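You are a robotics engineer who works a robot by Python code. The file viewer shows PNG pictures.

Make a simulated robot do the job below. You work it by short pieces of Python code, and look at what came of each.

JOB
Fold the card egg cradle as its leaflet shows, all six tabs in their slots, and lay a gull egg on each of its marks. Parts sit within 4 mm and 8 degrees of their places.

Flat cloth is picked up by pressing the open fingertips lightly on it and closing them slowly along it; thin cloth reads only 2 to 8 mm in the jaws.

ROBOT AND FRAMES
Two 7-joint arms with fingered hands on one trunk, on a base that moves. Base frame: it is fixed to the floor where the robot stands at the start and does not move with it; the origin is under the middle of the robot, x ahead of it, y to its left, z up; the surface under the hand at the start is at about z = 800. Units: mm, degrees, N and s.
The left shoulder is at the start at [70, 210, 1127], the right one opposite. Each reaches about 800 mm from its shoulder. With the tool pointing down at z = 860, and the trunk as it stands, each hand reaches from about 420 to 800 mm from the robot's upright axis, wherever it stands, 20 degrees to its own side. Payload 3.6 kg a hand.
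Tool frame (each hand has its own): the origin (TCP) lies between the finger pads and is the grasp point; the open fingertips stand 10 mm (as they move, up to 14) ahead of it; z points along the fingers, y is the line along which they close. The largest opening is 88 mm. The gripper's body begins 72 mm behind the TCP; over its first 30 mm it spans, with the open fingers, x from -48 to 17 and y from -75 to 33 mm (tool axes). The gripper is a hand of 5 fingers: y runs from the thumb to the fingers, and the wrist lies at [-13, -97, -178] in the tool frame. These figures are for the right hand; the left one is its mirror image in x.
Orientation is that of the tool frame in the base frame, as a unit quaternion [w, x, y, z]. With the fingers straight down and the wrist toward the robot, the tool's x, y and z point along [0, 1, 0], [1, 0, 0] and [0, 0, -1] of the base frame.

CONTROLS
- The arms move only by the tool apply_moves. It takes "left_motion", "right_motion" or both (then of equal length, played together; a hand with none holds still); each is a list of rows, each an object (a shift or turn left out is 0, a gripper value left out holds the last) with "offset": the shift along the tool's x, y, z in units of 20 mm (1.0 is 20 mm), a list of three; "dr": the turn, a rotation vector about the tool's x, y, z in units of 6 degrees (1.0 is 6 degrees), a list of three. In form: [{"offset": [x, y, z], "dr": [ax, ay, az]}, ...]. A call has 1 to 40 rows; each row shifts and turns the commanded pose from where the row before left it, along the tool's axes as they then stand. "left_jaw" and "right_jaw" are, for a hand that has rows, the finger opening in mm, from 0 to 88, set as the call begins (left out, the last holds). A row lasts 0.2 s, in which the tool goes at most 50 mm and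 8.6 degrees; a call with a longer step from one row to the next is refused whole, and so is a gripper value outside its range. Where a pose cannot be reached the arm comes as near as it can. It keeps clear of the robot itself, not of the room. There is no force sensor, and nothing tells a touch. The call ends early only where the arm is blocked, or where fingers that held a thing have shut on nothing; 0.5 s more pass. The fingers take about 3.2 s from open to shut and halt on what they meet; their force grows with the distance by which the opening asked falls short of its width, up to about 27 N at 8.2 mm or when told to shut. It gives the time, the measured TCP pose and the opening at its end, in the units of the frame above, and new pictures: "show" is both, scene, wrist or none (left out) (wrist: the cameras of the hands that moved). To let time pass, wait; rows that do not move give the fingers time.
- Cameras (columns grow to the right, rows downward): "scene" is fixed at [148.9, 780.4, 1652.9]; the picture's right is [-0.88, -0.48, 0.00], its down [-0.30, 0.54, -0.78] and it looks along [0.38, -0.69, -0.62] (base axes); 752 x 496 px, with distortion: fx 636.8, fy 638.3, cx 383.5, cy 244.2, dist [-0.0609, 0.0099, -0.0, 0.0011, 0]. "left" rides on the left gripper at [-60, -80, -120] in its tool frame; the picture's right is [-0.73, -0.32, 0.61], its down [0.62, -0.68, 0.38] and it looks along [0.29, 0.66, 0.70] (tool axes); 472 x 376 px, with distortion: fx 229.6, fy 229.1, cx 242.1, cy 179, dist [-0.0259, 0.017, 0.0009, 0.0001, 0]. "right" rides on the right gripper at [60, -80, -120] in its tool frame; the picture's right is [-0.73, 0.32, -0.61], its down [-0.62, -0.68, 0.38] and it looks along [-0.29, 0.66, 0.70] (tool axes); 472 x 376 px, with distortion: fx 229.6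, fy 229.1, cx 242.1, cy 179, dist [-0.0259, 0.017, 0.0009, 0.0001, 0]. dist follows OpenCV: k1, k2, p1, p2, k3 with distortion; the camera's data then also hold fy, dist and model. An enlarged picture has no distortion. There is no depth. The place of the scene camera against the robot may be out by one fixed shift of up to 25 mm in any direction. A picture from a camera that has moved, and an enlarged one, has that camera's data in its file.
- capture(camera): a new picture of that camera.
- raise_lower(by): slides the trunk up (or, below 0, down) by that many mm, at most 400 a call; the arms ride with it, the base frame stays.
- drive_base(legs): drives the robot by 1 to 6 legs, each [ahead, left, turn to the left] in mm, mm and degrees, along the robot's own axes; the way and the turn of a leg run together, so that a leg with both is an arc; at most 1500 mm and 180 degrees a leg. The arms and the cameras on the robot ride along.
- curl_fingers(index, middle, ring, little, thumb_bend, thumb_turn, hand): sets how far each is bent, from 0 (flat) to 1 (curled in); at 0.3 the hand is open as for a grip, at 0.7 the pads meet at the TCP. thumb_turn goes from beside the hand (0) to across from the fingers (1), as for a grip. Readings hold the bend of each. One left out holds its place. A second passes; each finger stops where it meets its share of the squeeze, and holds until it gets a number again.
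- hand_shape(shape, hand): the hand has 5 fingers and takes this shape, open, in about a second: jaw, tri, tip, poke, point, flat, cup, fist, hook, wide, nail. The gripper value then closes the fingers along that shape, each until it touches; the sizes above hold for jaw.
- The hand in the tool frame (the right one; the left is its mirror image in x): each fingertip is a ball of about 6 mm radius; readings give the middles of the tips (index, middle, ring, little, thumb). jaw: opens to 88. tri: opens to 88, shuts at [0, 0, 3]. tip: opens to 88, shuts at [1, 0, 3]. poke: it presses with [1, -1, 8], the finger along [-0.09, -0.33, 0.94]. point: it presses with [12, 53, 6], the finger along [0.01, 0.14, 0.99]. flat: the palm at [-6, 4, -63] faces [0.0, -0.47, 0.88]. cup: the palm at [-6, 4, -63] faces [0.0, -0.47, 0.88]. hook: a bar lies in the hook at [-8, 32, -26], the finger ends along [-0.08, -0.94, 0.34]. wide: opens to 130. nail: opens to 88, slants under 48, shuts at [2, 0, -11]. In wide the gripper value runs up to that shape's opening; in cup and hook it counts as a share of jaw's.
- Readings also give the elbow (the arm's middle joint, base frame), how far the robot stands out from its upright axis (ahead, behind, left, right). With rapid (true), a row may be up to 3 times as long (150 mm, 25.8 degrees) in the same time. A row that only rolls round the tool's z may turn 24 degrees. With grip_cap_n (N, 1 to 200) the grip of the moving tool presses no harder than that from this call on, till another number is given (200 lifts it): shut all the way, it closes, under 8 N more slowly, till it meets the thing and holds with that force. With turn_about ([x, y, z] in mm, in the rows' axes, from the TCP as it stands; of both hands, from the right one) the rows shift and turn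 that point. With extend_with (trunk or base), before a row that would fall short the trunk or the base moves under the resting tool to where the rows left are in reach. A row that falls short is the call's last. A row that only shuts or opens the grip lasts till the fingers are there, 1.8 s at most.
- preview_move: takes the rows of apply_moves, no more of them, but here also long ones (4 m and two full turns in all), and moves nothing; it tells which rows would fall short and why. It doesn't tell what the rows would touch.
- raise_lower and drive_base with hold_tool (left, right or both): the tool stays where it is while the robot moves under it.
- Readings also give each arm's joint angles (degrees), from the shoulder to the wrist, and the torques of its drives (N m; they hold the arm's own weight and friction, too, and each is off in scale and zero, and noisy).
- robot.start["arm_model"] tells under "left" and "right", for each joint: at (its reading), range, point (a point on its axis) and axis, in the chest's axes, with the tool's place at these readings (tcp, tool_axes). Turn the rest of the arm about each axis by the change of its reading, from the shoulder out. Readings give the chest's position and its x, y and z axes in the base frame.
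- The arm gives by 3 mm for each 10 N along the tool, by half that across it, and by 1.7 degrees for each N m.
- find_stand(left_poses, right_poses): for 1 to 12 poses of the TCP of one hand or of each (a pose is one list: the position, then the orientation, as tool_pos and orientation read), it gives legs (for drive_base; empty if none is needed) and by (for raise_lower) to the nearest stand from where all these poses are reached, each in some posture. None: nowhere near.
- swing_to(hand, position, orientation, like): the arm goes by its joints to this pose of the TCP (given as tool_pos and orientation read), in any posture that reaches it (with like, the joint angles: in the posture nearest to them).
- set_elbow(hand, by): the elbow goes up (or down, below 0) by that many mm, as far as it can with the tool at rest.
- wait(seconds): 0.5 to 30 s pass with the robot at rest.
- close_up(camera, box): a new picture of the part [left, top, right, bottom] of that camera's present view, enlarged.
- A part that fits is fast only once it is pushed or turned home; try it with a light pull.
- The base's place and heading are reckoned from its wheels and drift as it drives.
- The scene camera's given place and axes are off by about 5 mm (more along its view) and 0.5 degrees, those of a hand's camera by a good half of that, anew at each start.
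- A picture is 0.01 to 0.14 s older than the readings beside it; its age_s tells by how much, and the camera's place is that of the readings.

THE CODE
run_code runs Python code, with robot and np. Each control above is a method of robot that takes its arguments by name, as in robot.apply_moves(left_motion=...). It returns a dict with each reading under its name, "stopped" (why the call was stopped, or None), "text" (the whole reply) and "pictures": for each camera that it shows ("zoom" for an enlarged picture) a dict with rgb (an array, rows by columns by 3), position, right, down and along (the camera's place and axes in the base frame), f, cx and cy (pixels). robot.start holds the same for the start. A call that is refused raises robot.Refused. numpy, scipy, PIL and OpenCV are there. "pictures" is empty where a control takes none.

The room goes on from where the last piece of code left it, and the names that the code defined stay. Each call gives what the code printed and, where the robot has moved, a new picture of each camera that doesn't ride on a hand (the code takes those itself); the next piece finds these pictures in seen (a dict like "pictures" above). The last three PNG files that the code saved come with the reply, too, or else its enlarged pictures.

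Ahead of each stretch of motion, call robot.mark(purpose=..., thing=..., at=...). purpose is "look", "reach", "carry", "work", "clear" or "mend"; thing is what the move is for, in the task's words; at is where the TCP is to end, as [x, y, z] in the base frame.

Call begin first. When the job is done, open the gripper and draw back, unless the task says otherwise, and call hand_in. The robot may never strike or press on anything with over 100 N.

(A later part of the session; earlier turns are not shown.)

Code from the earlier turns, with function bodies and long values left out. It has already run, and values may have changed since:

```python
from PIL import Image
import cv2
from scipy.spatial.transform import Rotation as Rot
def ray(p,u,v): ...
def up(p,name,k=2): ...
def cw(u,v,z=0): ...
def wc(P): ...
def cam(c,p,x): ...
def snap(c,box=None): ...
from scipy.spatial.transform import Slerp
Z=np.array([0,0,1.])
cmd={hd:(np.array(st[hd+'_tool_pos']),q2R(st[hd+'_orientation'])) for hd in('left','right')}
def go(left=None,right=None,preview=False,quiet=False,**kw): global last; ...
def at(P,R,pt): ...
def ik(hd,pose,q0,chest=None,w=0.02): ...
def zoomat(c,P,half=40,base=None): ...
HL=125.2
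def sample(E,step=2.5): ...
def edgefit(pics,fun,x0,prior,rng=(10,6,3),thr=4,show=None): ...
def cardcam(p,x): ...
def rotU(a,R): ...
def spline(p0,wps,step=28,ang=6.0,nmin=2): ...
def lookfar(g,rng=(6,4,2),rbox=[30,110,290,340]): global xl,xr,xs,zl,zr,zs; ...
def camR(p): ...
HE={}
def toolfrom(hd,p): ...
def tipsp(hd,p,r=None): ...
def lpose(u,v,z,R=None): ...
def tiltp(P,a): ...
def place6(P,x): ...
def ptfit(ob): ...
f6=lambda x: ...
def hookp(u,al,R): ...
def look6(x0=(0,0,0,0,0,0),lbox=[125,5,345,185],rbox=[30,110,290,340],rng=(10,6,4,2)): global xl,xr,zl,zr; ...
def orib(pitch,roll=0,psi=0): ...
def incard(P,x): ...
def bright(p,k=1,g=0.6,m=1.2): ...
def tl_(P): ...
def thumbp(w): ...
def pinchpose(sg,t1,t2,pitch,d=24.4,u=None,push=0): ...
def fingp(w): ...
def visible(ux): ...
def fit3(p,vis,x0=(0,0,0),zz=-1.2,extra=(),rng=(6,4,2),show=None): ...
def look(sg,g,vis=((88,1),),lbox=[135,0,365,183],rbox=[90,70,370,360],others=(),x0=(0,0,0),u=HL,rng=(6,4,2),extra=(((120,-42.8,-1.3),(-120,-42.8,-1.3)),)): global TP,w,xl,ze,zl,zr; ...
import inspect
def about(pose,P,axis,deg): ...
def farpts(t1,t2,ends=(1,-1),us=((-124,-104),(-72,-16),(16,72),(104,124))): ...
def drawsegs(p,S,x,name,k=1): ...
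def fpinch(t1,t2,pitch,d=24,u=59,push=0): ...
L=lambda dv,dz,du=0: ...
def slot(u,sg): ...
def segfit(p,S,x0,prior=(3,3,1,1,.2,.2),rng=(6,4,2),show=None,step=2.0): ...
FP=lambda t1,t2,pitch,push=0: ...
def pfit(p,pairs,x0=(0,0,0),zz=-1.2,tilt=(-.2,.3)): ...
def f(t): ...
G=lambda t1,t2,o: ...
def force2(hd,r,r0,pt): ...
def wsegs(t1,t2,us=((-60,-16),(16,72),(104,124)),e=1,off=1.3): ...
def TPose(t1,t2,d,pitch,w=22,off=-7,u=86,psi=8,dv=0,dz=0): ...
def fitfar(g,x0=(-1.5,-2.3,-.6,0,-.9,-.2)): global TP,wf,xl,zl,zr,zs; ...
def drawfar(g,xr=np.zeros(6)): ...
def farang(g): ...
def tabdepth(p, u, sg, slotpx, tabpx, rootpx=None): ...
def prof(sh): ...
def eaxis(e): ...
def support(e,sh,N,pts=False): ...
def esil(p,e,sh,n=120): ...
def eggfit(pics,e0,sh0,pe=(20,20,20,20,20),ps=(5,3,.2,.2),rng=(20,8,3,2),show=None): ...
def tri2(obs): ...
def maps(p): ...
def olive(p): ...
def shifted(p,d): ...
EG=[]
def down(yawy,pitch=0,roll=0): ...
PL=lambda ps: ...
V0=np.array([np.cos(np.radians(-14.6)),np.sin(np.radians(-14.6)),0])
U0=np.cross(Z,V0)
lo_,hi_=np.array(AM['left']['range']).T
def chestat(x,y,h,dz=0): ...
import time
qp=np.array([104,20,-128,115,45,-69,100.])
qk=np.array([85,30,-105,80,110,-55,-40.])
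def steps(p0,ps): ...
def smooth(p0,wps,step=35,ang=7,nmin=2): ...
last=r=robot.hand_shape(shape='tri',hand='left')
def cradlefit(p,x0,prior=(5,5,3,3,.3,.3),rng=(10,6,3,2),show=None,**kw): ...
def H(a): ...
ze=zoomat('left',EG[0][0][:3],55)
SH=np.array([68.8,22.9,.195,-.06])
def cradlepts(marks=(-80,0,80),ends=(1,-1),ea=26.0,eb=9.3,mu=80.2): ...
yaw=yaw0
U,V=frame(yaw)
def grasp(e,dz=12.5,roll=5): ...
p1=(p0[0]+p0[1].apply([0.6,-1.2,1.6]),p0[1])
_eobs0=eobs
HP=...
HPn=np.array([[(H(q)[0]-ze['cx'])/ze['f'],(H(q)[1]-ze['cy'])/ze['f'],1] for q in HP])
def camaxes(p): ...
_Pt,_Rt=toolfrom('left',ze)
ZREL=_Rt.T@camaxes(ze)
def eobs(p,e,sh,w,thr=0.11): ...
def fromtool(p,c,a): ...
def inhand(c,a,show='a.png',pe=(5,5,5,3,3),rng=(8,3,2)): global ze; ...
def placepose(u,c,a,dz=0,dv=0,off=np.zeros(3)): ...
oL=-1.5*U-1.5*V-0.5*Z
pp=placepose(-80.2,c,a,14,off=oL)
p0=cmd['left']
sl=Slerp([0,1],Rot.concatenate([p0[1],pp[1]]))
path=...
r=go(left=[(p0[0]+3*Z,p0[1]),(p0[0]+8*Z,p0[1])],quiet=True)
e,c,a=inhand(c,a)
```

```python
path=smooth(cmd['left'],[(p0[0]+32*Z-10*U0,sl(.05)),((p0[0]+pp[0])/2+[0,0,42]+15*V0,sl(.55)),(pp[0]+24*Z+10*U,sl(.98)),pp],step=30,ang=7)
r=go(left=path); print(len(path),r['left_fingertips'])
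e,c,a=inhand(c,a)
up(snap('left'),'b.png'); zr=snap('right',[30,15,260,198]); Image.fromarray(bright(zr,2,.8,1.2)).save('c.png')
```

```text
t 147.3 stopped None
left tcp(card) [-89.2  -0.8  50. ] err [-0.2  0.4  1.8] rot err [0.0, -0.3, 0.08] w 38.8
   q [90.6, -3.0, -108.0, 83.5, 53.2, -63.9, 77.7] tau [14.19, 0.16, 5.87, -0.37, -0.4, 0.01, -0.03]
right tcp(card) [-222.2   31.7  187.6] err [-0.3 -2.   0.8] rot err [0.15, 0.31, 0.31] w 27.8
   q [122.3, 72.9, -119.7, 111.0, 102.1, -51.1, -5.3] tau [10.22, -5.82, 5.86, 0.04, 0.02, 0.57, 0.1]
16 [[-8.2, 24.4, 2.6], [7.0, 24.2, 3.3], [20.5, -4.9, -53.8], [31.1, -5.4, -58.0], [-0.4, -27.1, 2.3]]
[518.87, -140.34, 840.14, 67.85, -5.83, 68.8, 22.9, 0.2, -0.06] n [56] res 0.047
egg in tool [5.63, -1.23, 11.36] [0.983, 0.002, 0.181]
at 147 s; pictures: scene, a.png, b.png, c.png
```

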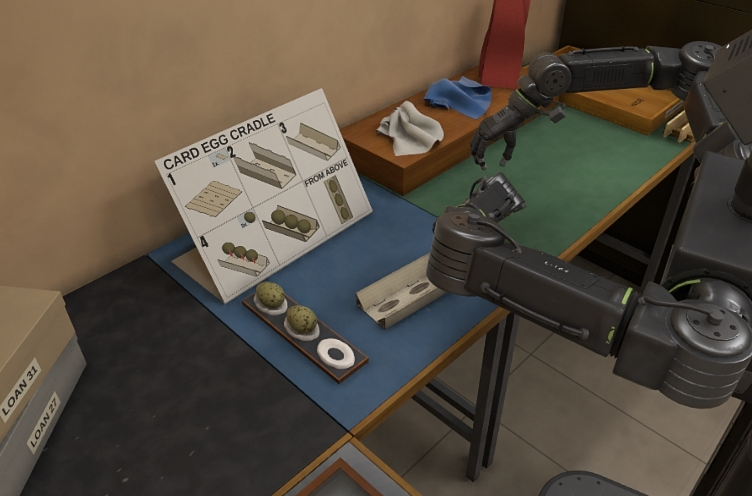

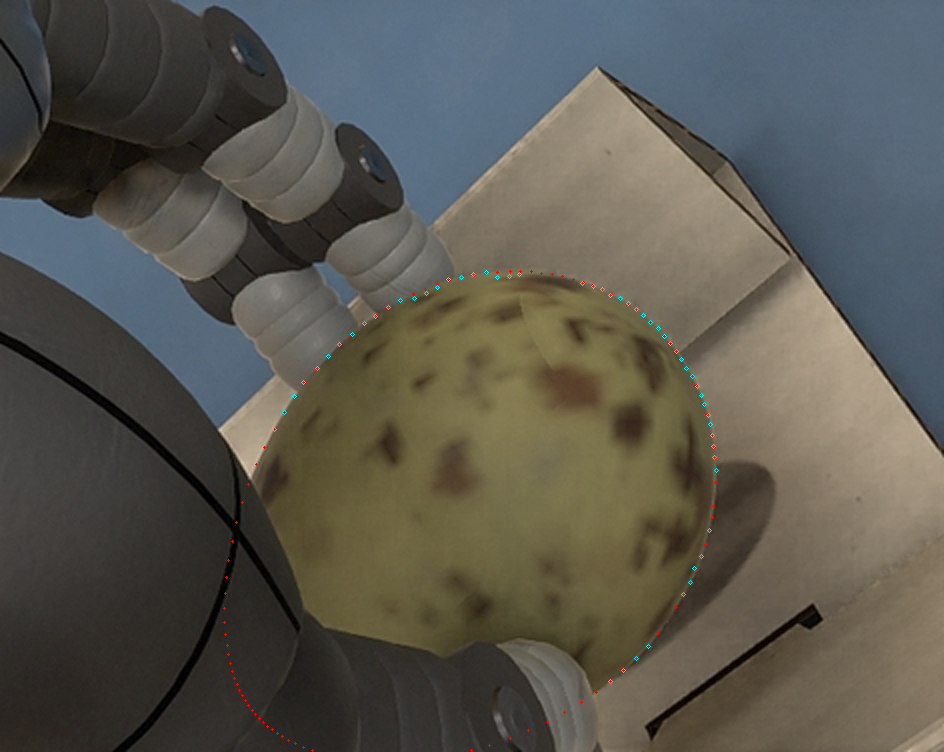

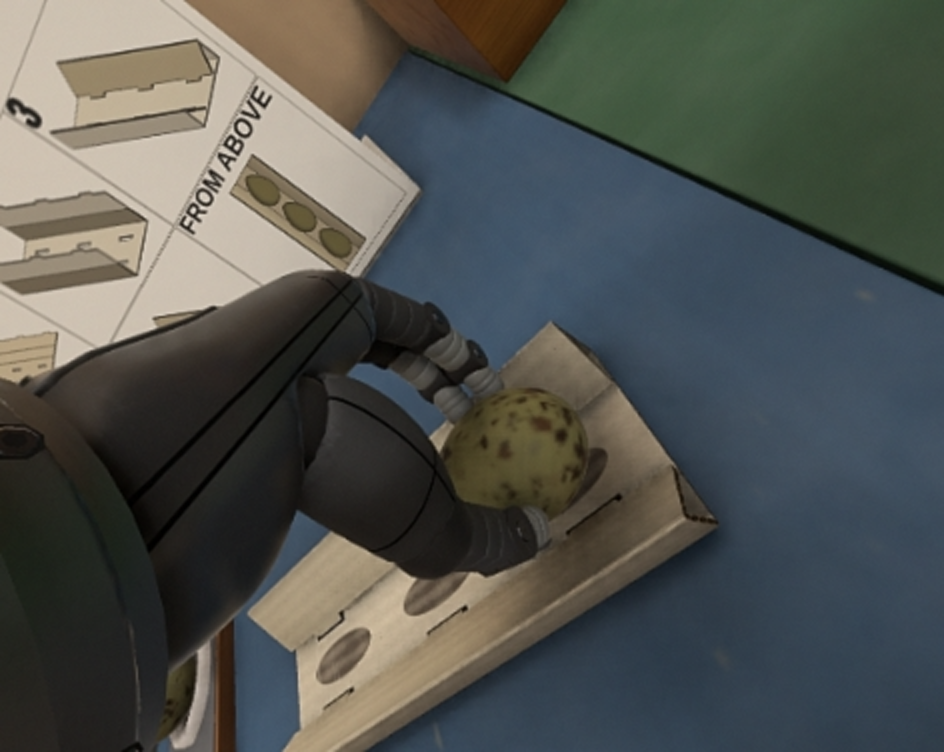

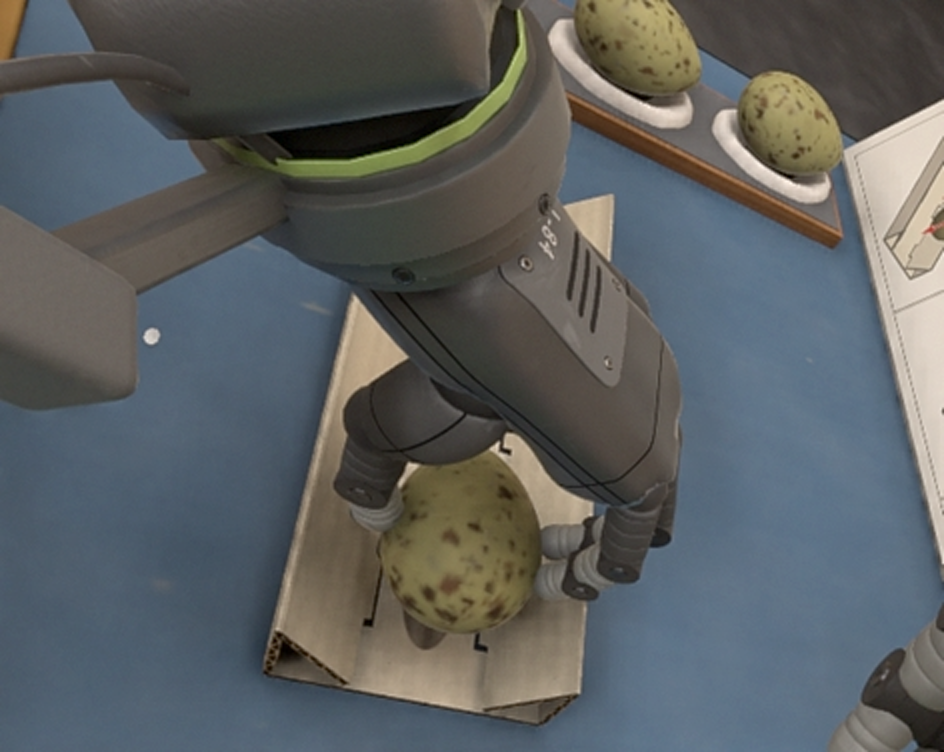

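```python
WG={1:(86.3,144.2),-1:(88.3,142.7)}
def crad2(p,x0,marks=(),ends=(),slots=(),S=(),arcs=(),prior=(5,5,3,3,.5,.5),rng=(10,6,3,2),show=None):
    P=[];T=[]
    if marks or ends: a,b=cradlepts(marks,ends);P.append(a);T.append(b)
    for u,t0,t1 in arcs:
        t=np.radians(np.linspace(t0,t1,20));P.append(np.stack([u*80.2/80+26*np.cos(t),9.3*np.sin(t),0*t],1)); d=np.stack([-26*np.sin(t),9.3*np.cos(t),0*t],1);T.append(d/np.linalg.norm(d,axis=1)[:,None])
    S=list(S)+[((u-13,sg*16.1,0),(u+13,sg*16.1,0)) for u,sg in slots]
    if S: a,b=sample(S,3);P.append(a);T.append(b)
    P=np.vstack(P);T=np.vstack(T)
    x,m,n=edgefit([p],lambda x:(place6(P,x),place6(P+T,x)),x0,prior,rng=rng,show=show); print('cradle',np.round(x,2).tolist(),round(m,2),n); return x
zl=snap('left',[110,160,380,376])
x0,res=pfit(snap('left'),[((80.2,0,0),(344,656)),((-HL,19.5,0),(615,386)),((-102,-16.1,0),(618,494)),((-74,-16.1,0),(566,534))],zz=-1,tilt=(0,0));print(x0,res)
xa=crad2(zl,x0,marks=(80,),arcs=((0,-110,40),(-80,150,250)),ends=(1,-1),rng=(4,3,2),show=['a.png'])
xb=crad2(zr,[1.5,0,-.6,0,0,0],arcs=((-80,150,225),),ends=(-1,),slots=((-88,-1),),prior=(5,5,.3,.05,.02,.02),rng=(4,2),show=['b.png'])
qL=cardcam(ze,xa); qR=cardcam(zr,xb); qL['maskhand']=False; qL['mask']=[[(0,240),(240,440),(310,610),(490,628),(560,635),(610,700),(610,760),(0,760)]]
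qR['mask']=[[(330,380),(500,380),(500,450),(420,475),(405,540),(330,540)]]
print('left only',incard(e[:3],xa))
ec,_=eggfit([qL,qR],[*incard(e[:3],xa),0,-5],SH,pe=(5,5,5,3,3),ps=(0,0,0,0),rng=(6,3,2),show=['c.png','c.png'])
eggfit([qL,qR],ec,SH,pe=(5,5,5,3,3),ps=(1,1,0,0),rng=(3,2))
```

```text
[-3.2 -0.2 -1.  -0.1  0.   0. ] [-3.   0.7  1.4 -0.4  0.6 -0.3 -1.  -0.4]
cradle [-2.48, 0.73, -3.91, -0.01, 0.09, 0.32] 0.03 142
cradle [-0.1, 0.97, -0.51, -0.0, 0.0, -0.0] 0.19 61
left only [-82.9  -0.9  40.4]
[-82.49, -0.14, 39.75, 0.65, -3.66, 68.8, 22.9, 0.2, -0.06] n [58, 77] res 0.136
[-81.98, -0.2, 39.25, -0.34, -4.49, 69.62, 23.12, 0.2, -0.06] n [56, 77] res 0.098
at 147 s; pictures: a.png, b.png, c.png
```

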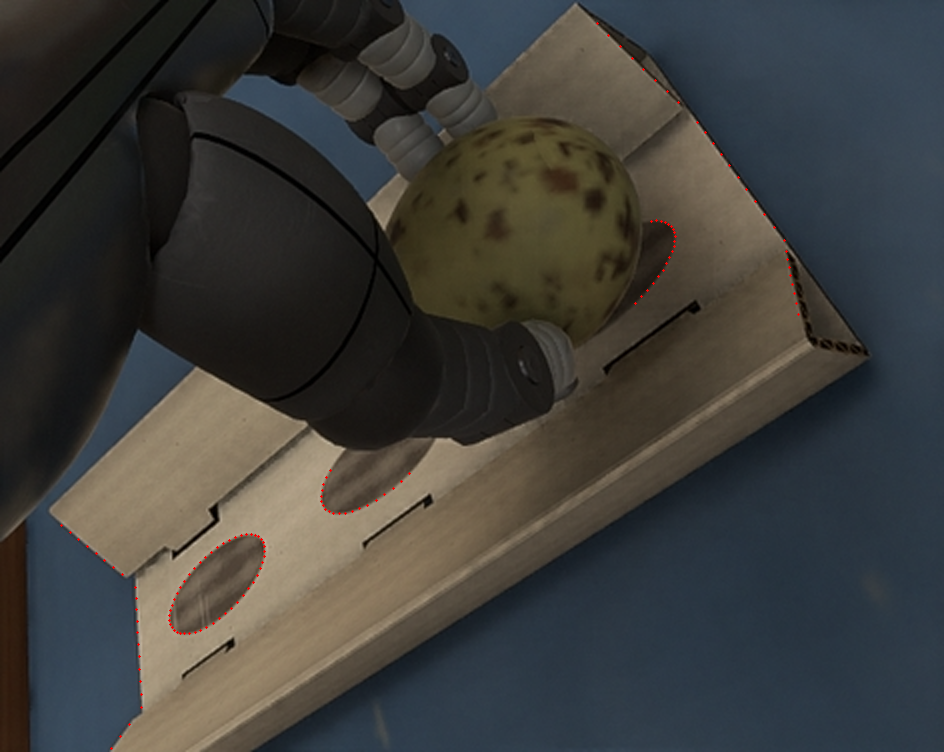

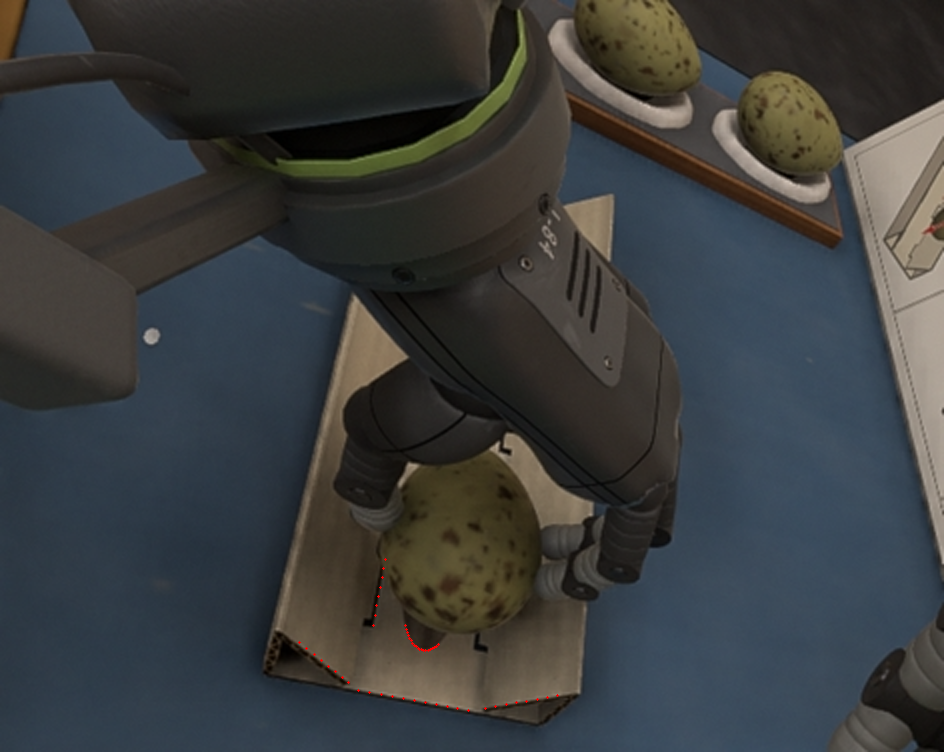

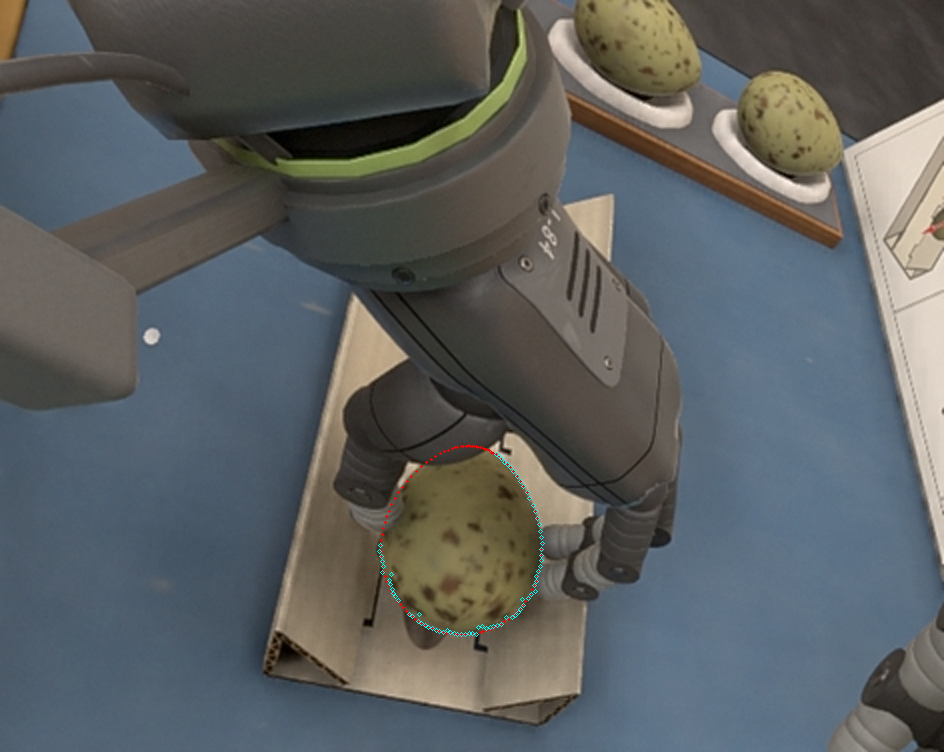

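```python
p0=cmd['left']; d=1.2*U+0.2*V
r=go(left=[(p0[0]+d*.8-8*Z,p0[1]),(p0[0]+d-13.5*Z,p0[1]),(p0[0]+d-15.6*Z,p0[1]),(p0[0]+d-16.3*Z,p0[1])]); print(r['left_fingertips'])
SH=np.array([69.2,23.0,.195,-.06])
def meas1(g,held=True):
    global zl,zr,ze,xa,xb,qL,qR
    zl=snap('left',[110,150,394,376]); zr=snap('right',[30,15,260,198]); ze=snap('left',[180,150,330,270]); zr2=zoomat('right',cw(-80,0,23),36)
    xa=crad2(zl,xa,marks=(80,),arcs=((0,-100,0),),ends=(1,-1),slots=((0,-1),),rng=(6,3,2),show=['a.png'])
    xb=crad2(zr,xb,ends=(-1,),prior=(5,5,.1,.02,.02,.02),rng=(4,2))
    qL=cardcam(ze,xa); qR=cardcam(zr2,xb); qL['mask']=[[(0,240),(240,440),(310,610),(490,628),(560,635),(630,700),(630,760),(0,760)]]
    qR['mask']=[[(150,100),(560,100),(560,230),(330,260),(310,400),(150,400)]]
    return eggfit([qL,qR],g,SH,pe=(5,5,5,3,3),ps=(0,0,0,0),rng=(12,6,3,2),show=['b.png','c.png'])[0]
ec=meas1([-81,0,23.3,0,-4.3]); print(incard(tipsp('left',ze),xa))
```

```text
t 148.5 stopped None
left tcp(card) [-88.5   0.   33.2] err [-0.7  1.   1.3] rot err [0.0, -0.3, 0.08] w 38.9
   q [83.9, -1.8, -103.3, 82.5, 47.2, -66.9, 74.5] tau [13.69, -0.57, 5.43, -0.21, -0.34, 0.06, -0.08]
right tcp(card) [-222.3   31.5  187.7] err [-0.3 -2.2  0.9] rot err [0.04, 0.36, 0.31] w 27.8
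   q [122.3, 72.9, -119.6, 110.9, 102.2, -51.2, -5.3] tau [10.2, -5.94, 6.68, -0.27, 0.07, 0.44, 0.09]
[[-8.2, 24.4, 2.6], [7.0, 24.2, 3.3], [20.5, -4.9, -53.8], [31.1, -5.4, -58.0], [-0.4, -27.1, 2.3]]
cradle [-1.52, -0.26, -2.26, -0.09, 0.11, 0.17] 0.03 128
cradle [-0.28, 0.63, -0.51, -0.0, 0.0, -0.0] 0.16 33
[-80.73, 0.02, 22.36, 0.85, -4.34, 69.2, 23.0, 0.2, -0.06] n [57, 43] res 0.083
[[-96.2  24.5  30.9]
 [-81.   24.4  31.5]
 [-72.2  -4.4  89.6]
 [-62.   -4.9  94.7]
 [-88.1 -26.9  32. ]]
at 148 s; pictures: scene, a.png, b.png, c.png
```

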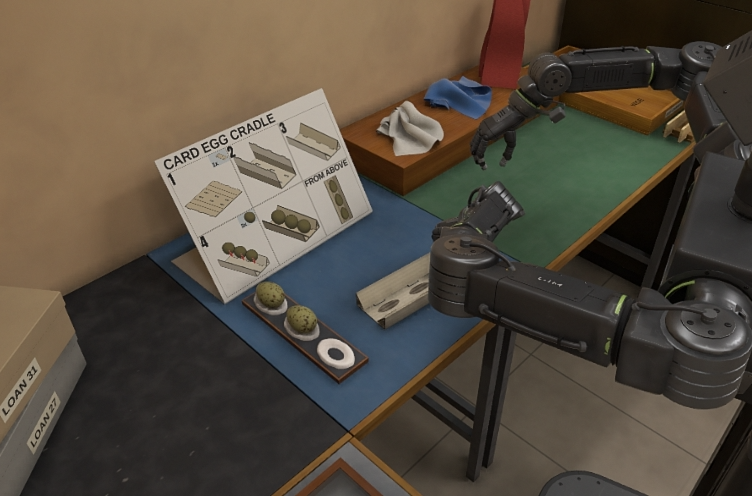

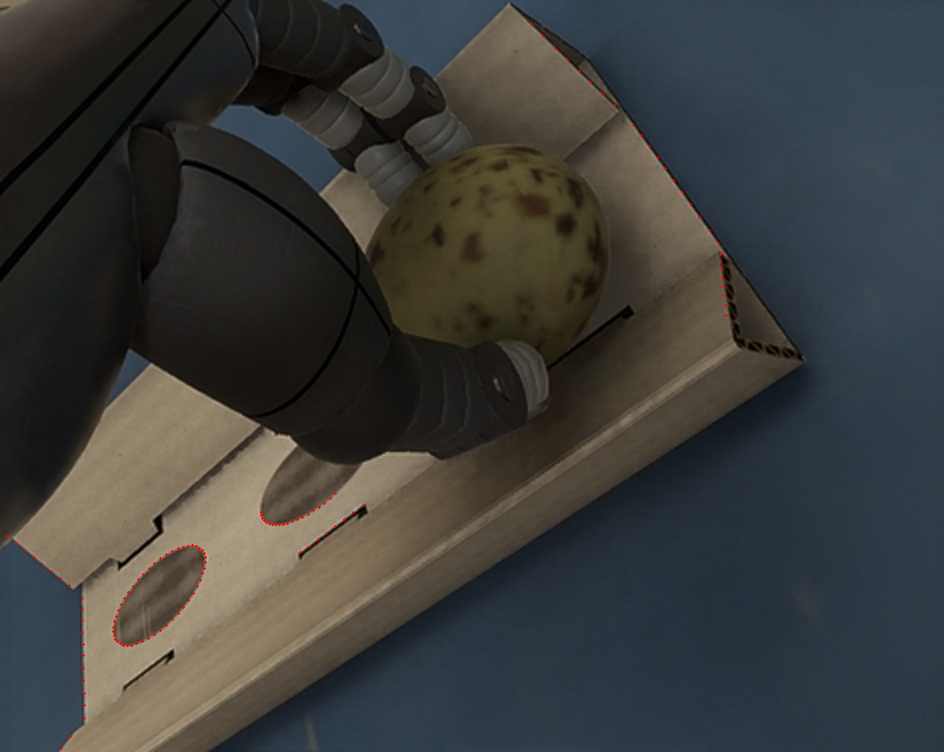

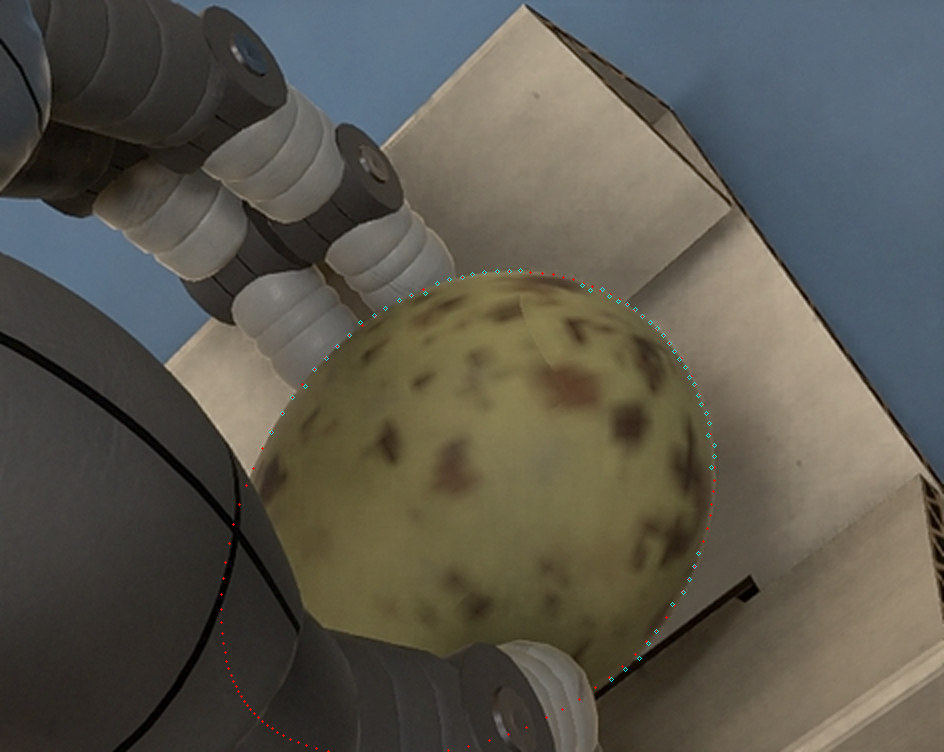

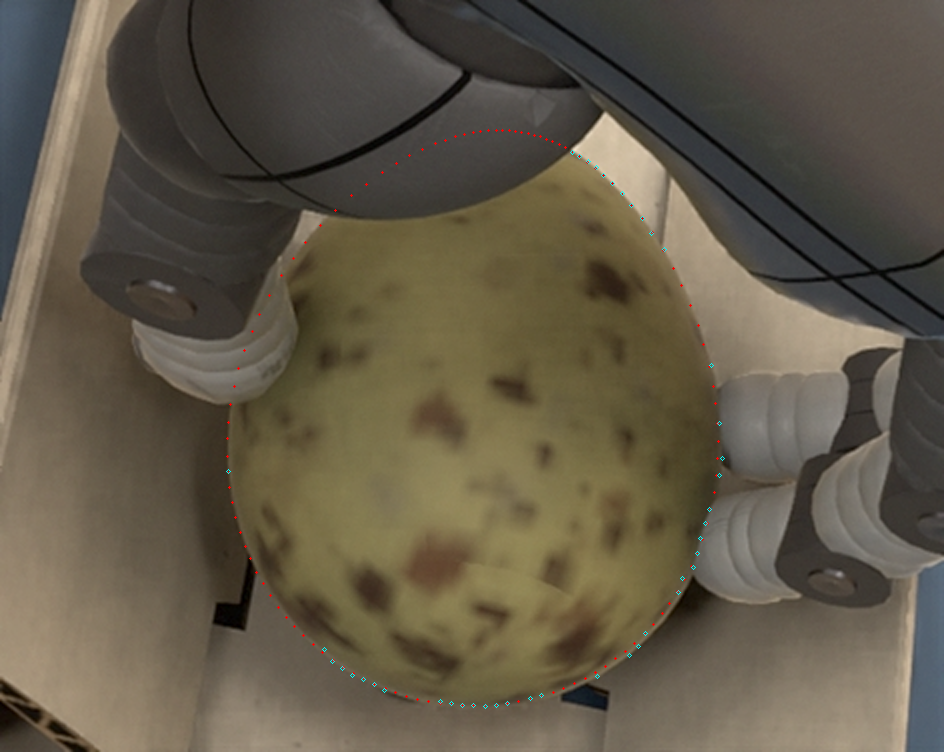

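```python
robot.mark(purpose='clear',thing='first gull egg',at=(cmd['left'][0]+50*Z).tolist())
r=go(left=[cmd['left']],left_jaw=48,quiet=True); print(r['left_fingertips'],r['time'])
ec=meas1(ec)
```

```text
[[-8.2, 30.3, 2.9], [6.7, 30.6, 2.1], [21.0, -5.8, -48.0], [29.9, -7.7, -53.0], [0.4, -30.9, 3.1]] 149.9
cradle [-1.35, 0.97, -3.82, -0.05, 0.2, 0.21] 0.11 128
cradle [-0.19, 0.62, -0.51, -0.0, 0.0, -0.0] 0.18 33
[-80.31, 0.1, 21.61, -0.2, -3.55, 69.2, 23.0, 0.2, -0.06] n [52, 36] res 0.079
at 150 s; pictures: scene, a.png, b.png, c.png
```

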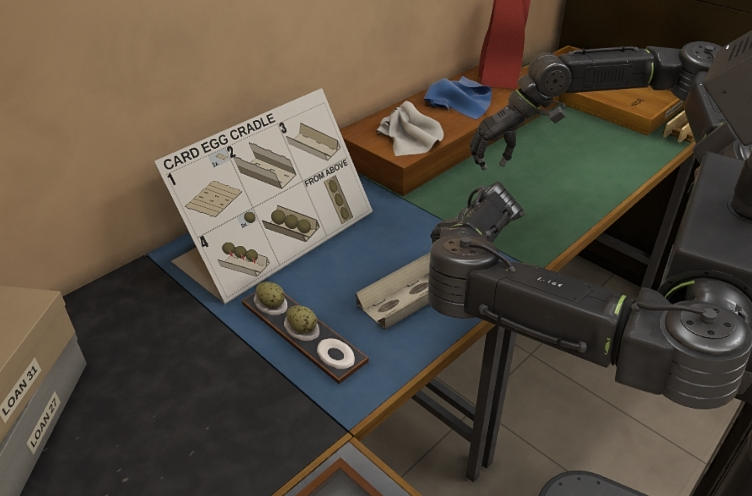

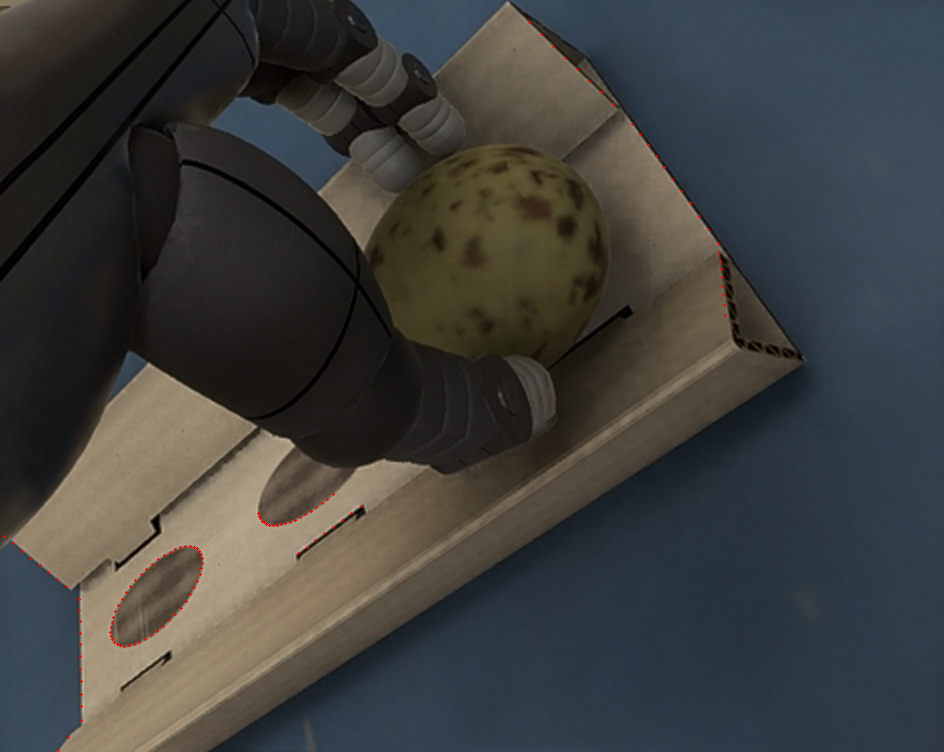

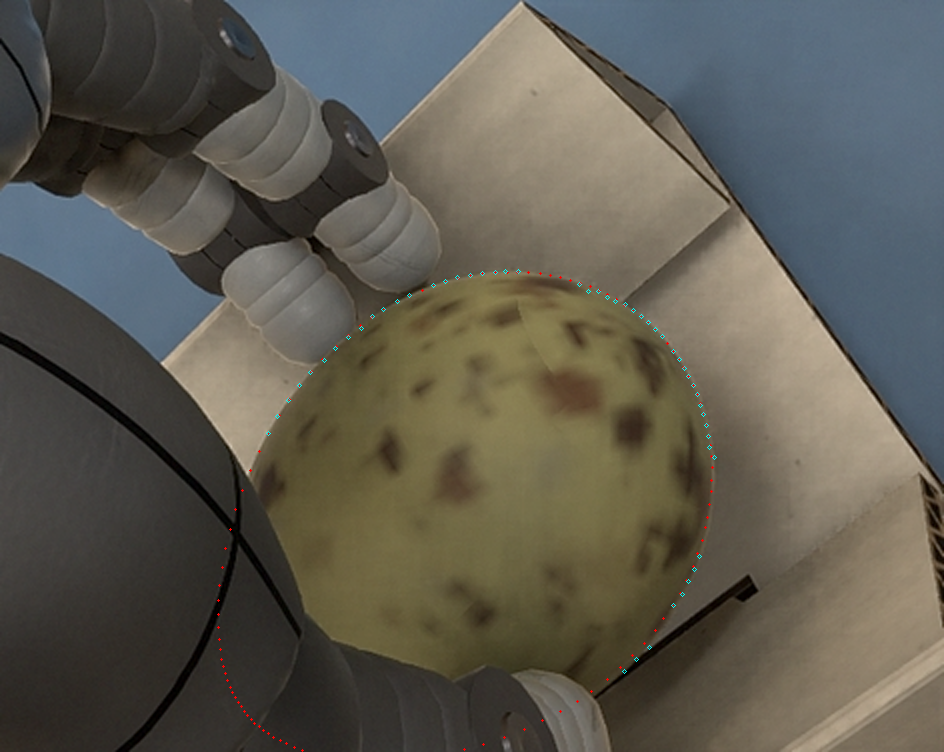

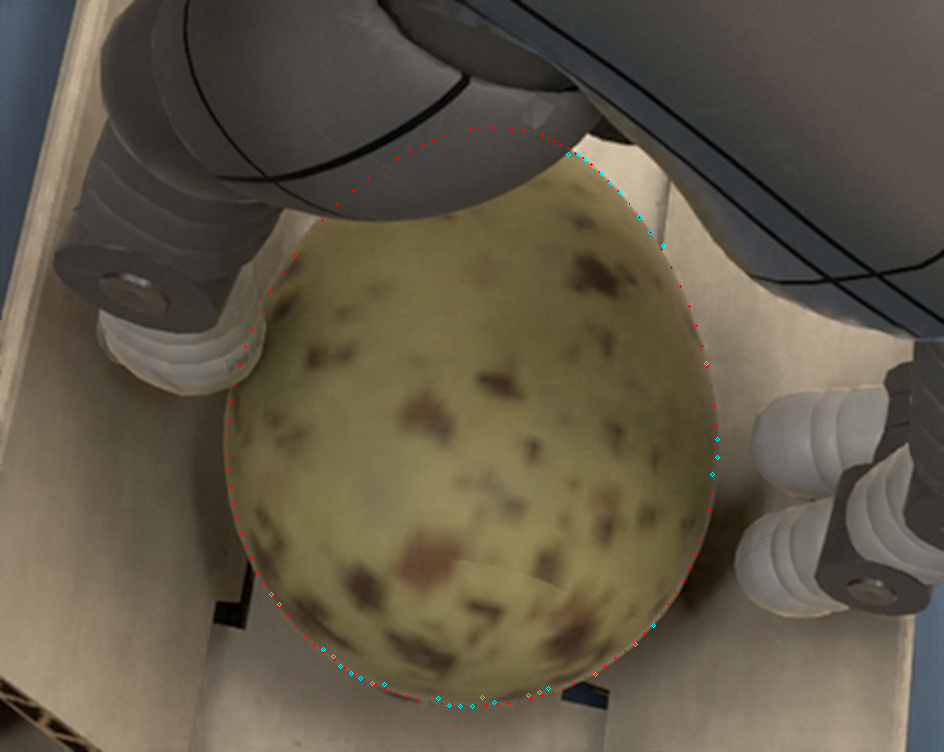

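```python
picks=[grasp(np.r_[e_[:3],-15.3,-4.3],10.5) for e_,s_ in EG[1:]]; places=[placepose(u,c,a,0) for u in (0,80.2)]
hover=(np.array([600,85,905.]),down(-88,0,5))
for (aa,bb,hh) in [(110,60,-15),(110,85,-15),(125,70,-10),(135,60,-5),(100,70,-20)]:
    p=aa*V0+bb*U0; ch=chestat(p[0],p[1],hh); out=[]
    for ps,qs in [(x,qk) for x in picks+[(picks[1][0]+45*Z,picks[1][1]),hover]]+[(x,qp) for x in places]:
        q,er,el=ik('left',ps,qs,ch); m=np.minimum(q-lo_,hi_-q); out.append(f"{er:2.0f}/j{m.argmin()+1}:{m.min():3.0f}")
    q,er,el=ik('right',cmd['right'],last['right_joint angles'],ch)
    print((aa,bb,hh),p[:2].round(0),'|'.join(out),'R',q.round(0),round(er,1),el.round(0))
print(ik('left',hover,qk))
p0=cmd['left']; sl=Slerp([0,1],Rot.concatenate([p0[1],hover[1]]))
path=[(p0[0]+10*Z,p0[1]),(p0[0]+30*Z,p0[1])]; path+=smooth(path[-1],[(p0[0]+56*Z+22*U,sl(.08)),hover],step=35)
go(left=path,preview=True); print(last['robot x, y, heading'],last['stands out'])
```

```text
(110, 60, -15) [122.  30.]  0/j6: 20| 0/j6: 11| 0/j6:  9| 0/j4: 26| 0/j6: 13| 0/j6: 11 R [ 96.  71. -89. 121.  99. -58.  -6.] 0.0 [ 180. -495. 1140.]
(110, 85, -15) [128.  55.]  0/j6: 21| 0/j6: 13| 0/j6: 11| 0/j4: 25| 0/j6: 13| 0/j6: 12 R [ 94.  75. -87. 120. 101. -59. -11.] 0.0 [ 169. -473. 1136.]
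(125, 70, -10) [139.  36.]  0/j6: 20| 0/j6: 12| 0/j6: 10| 0/j4: 26| 0/j6: 13| 0/j6: 13 R [ 86.  83. -78. 127.  99. -60.  -6.] 0.0 [ 179. -491. 1129.]
(135, 60, -5) [146.  24.]  0/j6: 19| 0/j6: 10| 0/j6:  8| 0/j4: 28| 0/j6: 14| 0/j6: 14 R [ 16. 103. -14. 133. 106. -47.  -8.] 0.0 [ 178. -492. 1196.]
(100, 70, -20) [114.  43.]  0/j6: 20| 0/j6: 12| 0/j6: 11| 0/j4: 24| 0/j6: 12| 0/j6: 10 R [ 97.  63. -91. 114. 101. -57. -10.] 0.0 [ 171. -479. 1147.]
(array([ 84.5,  30.8, -88.5,  69.1, 114.3, -61.1, -59.4]), np.float64(0.004900498191256532), array([ 347.6,  339.4, 1100.5]))
every row is in reach
left fingertips at the last pose, as now bent (base frame): [[593.0, 55.0, 902.0], [608.0, 55.0, 903.0], [617.0, 92.0, 955.0], [625.0, 93.0, 961.0], [599.0, 116.0, 902.0]]
[-3.5, 0.1, 0.1] [575.0, 267.0, 267.0, 569.0]
at 150 s; pictures: scene
```

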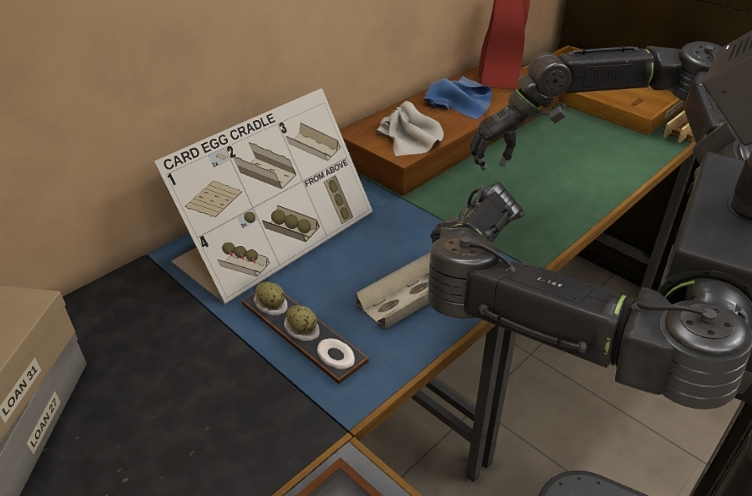

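```python
robot.mark(purpose='reach',thing='second gull egg',at=picks[0][0].tolist())
r=go(left=path)
zr=snap('right',[30,15,260,198]); zr2=zoomat('right',cw(-80,0,23),36); zs=snap('scene',[380,225,500,304]); zl=snap('left',[190,0,410,175])
xb=crad2(zr,[0,.6,-.6,0,0,0],marks=(0,80),ends=(-1,),show=['a.png'])
xs=crad2(zs,[-1.6,-.9,0,.18,0,0],ends=(-1,),prior=(5,5,.01,.01,.005,.005),rng=(4,2))
ec1,_=eggfit([cardcam(zr2,xb),cardcam(zs,xs)],ec,SH,pe=(5,5,5,3,3),ps=(0,0,0,0),rng=(12,6,3,2),show=['b.png','c.png'])
```

```text
t 153.2 stopped None
left tcp(card) [154.3  -8.3 101.3] err [ 0.  -0.4 -0.5] rot err [-0.08, -0.3, 0.05] w 47.4
   q [82.9, 30.9, -85.7, 70.0, 111.8, -62.1, -58.2] tau [16.53, 0.29, 5.59, 0.73, 0.29, 0.29, -0.01]
right tcp(card) [-222.    31.5  187.6] err [-0.  -2.2  0.8] rot err [0.15, 0.31, 0.31] w 27.8
   q [122.8, 72.9, -120.3, 110.9, 102.4, -51.0, -5.5] tau [9.53, -5.73, 6.37, 0.22, 0.06, 0.53, 0.07]
cradle [-0.69, 0.99, 0.51, -0.09, 0.28, 0.05] 0.03 129
cradle [-1.5, -1.36, 0.0, 0.18, 0.0, 0.0] 0.26 26
[-81.03, -0.46, 22.55, -1.13, -3.31, 69.2, 23.0, 0.2, -0.06] n [76, 115] res 0.061
at 153 s; pictures: scene, a.png, b.png, c.png
```

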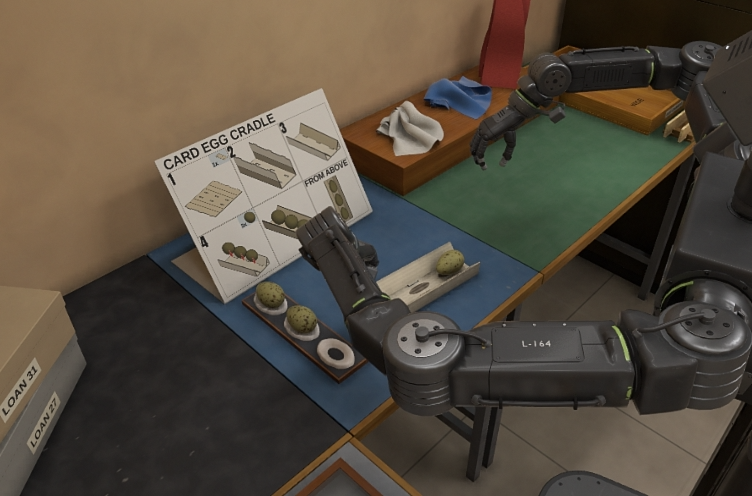

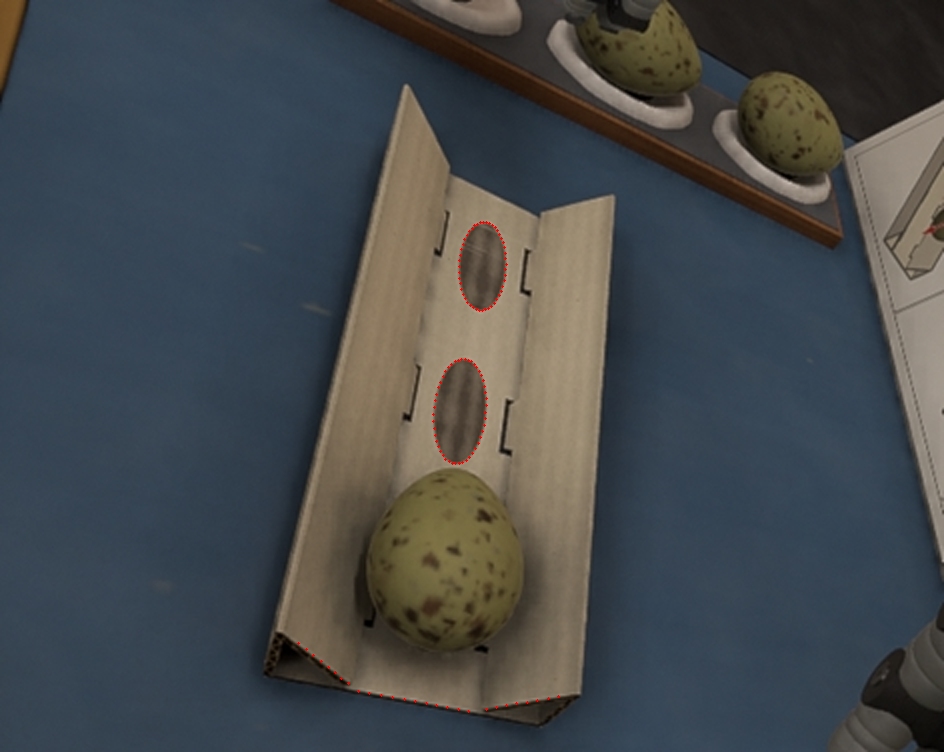

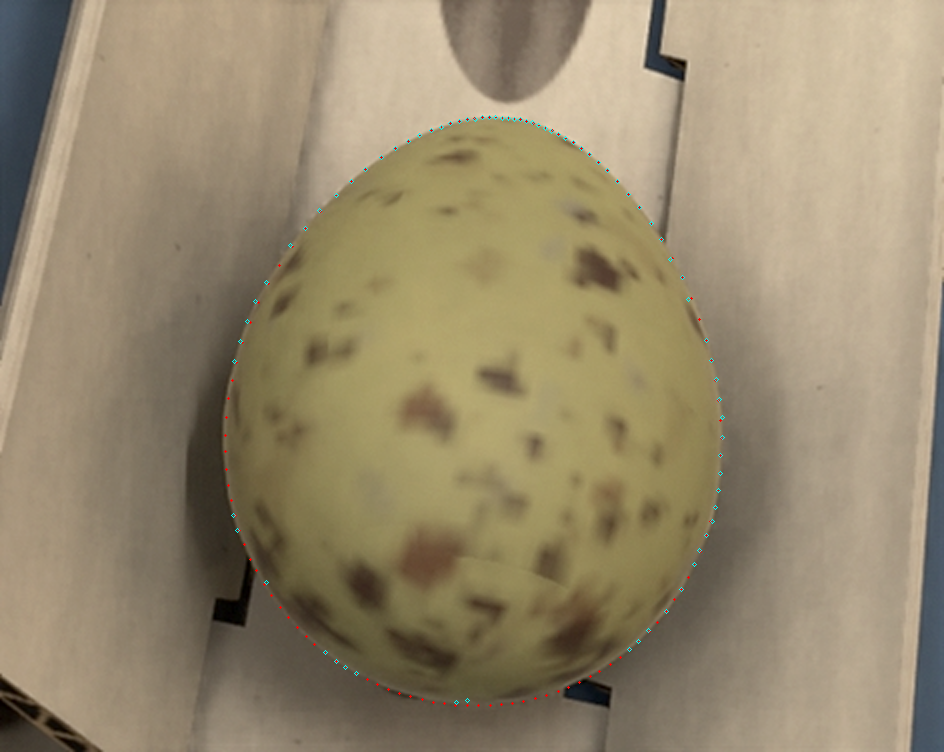

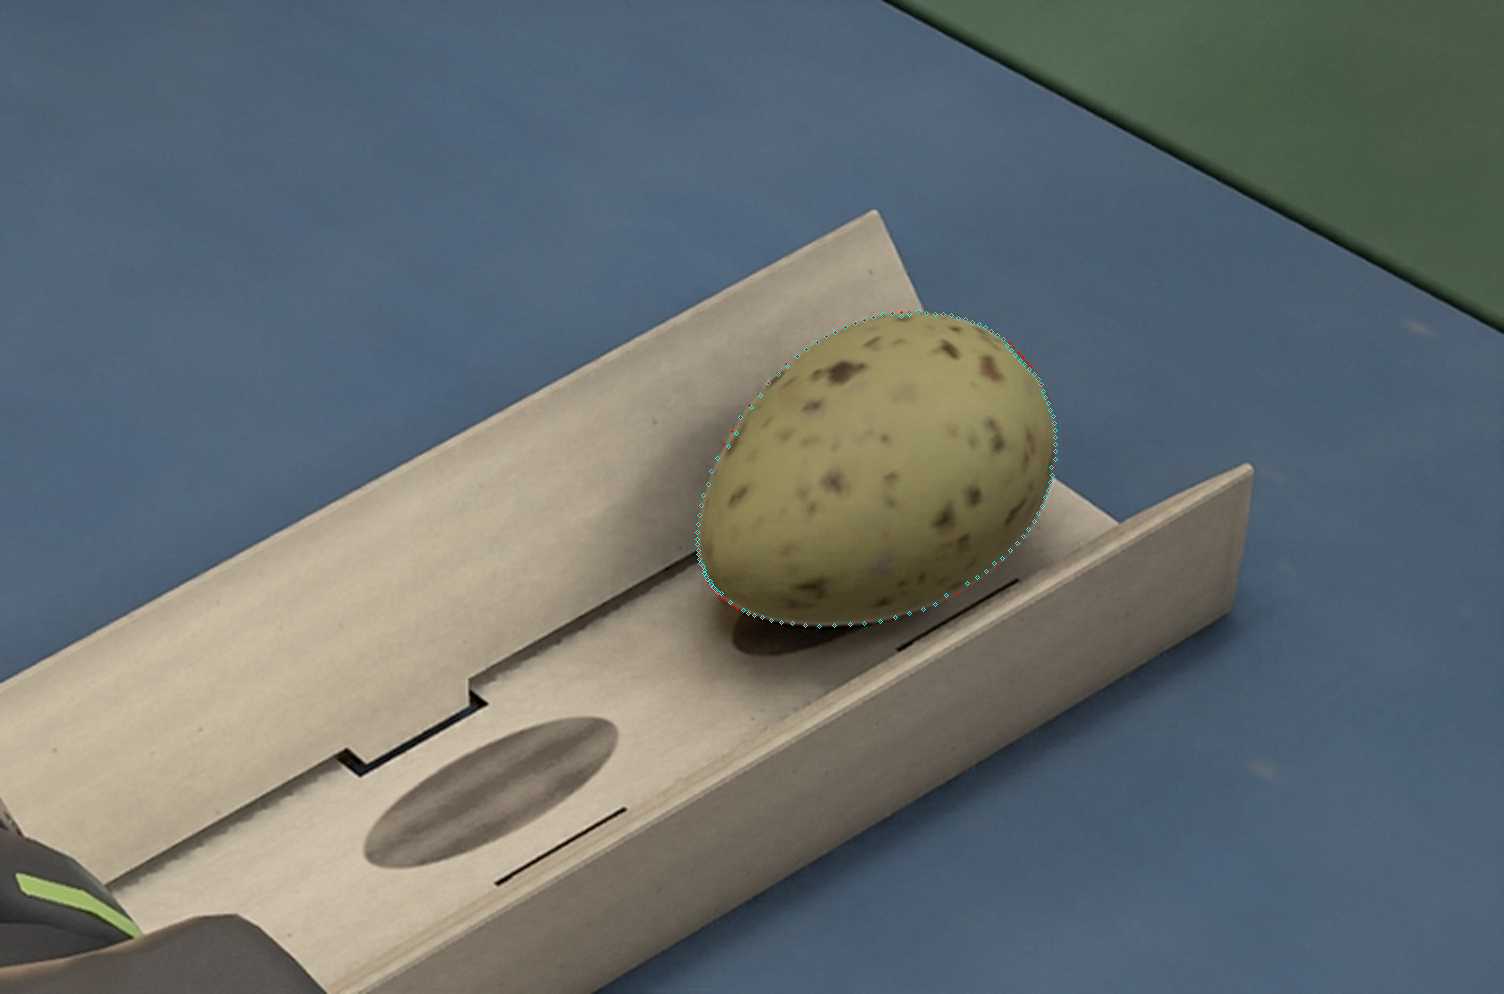

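```python
zl0=snap('left'); zr0=zr; xb0=xb.copy()
last=r=robot.drive_base(legs=[[120,56,-15]],hold_tool='both'); print(r['text'])
zr=snap('right',[30,15,260,198]); up(snap('left'),'b.png'); up(zl0,'c.png')
xb=crad2(zr,xb0,marks=(0,80),ends=(-1,),prior=(5,5,.1,3,.1,.1),rng=(14,8,4,2),show=['a.png'])
```

```text
time: 156.4
left_tool_pos: [598.9, 80.6, 903.6]
left_orientation: [-0.001, 0.999, 0.013, 0.045]
left_gripper_width: 47.4
left_shape: tri
left_bend: [0.48, 0.48, 0.95, 0.96, 0.48, 1.0]
left_fingertips: [[-8.2, 30.3, 2.9], [6.7, 30.6, 2.1], [20.1, -6.1, -46.8], [30.4, -7.1, -51.9], [0.4, -30.9, 3.1]]
left_joint angles: [83.5, 66.0, -90.6, 120.5, 93.5, -49.2, -23.9]
left_joint torques: [9.73, 0.59, 5.99, 0.22, 0.21, 0.4, -0.09]
left_elbow: [466.3, 441.6, 1108.1]
right_tool_pos: [496.8, -284.6, 992.6]
right_orientation: [0.001, 0.427, 0.904, -0.001]
right_gripper_width: 27.8
right_shape: jaw
right_bend: [0.58, 0.58, 0.58, 0.58, 0.56, 1.0]
right_fingertips: [[4.3, 20.3, 2.7], [-10.1, 18.9, 4.5], [-23.0, 19.8, 0.4], [-36.4, 22.5, -9.8], [0.2, -19.7, 1.9]]
right_joint angles: [121.6, 72.3, -116.8, 122.6, 104.7, -51.4, -8.7]
right_joint torques: [8.73, -5.27, 6.23, -0.14, 0.06, 0.5, 0.05]
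right_elbow: [165.5, -487.0, 1177.2]
trunk travel left (down, up): [-661.0, 279.0]
robot x, y, heading: [128.6, 37.4, -15.1]
stands out: [501.0, 267.0, 544.0, 566.0]
chest position: [128.8, 37.7, 1123.6]
chest axes: [[0.9643, -0.2647, -0.0026], [0.2647, 0.9643, 0.0003], [0.0024, -0.001, 1.0]]
cradle [0.39, -0.5, 0.49, 0.05, 0.29, 0.3] 0.2 129
at 156 s; pictures: scene, b.png, c.png, a.png
```

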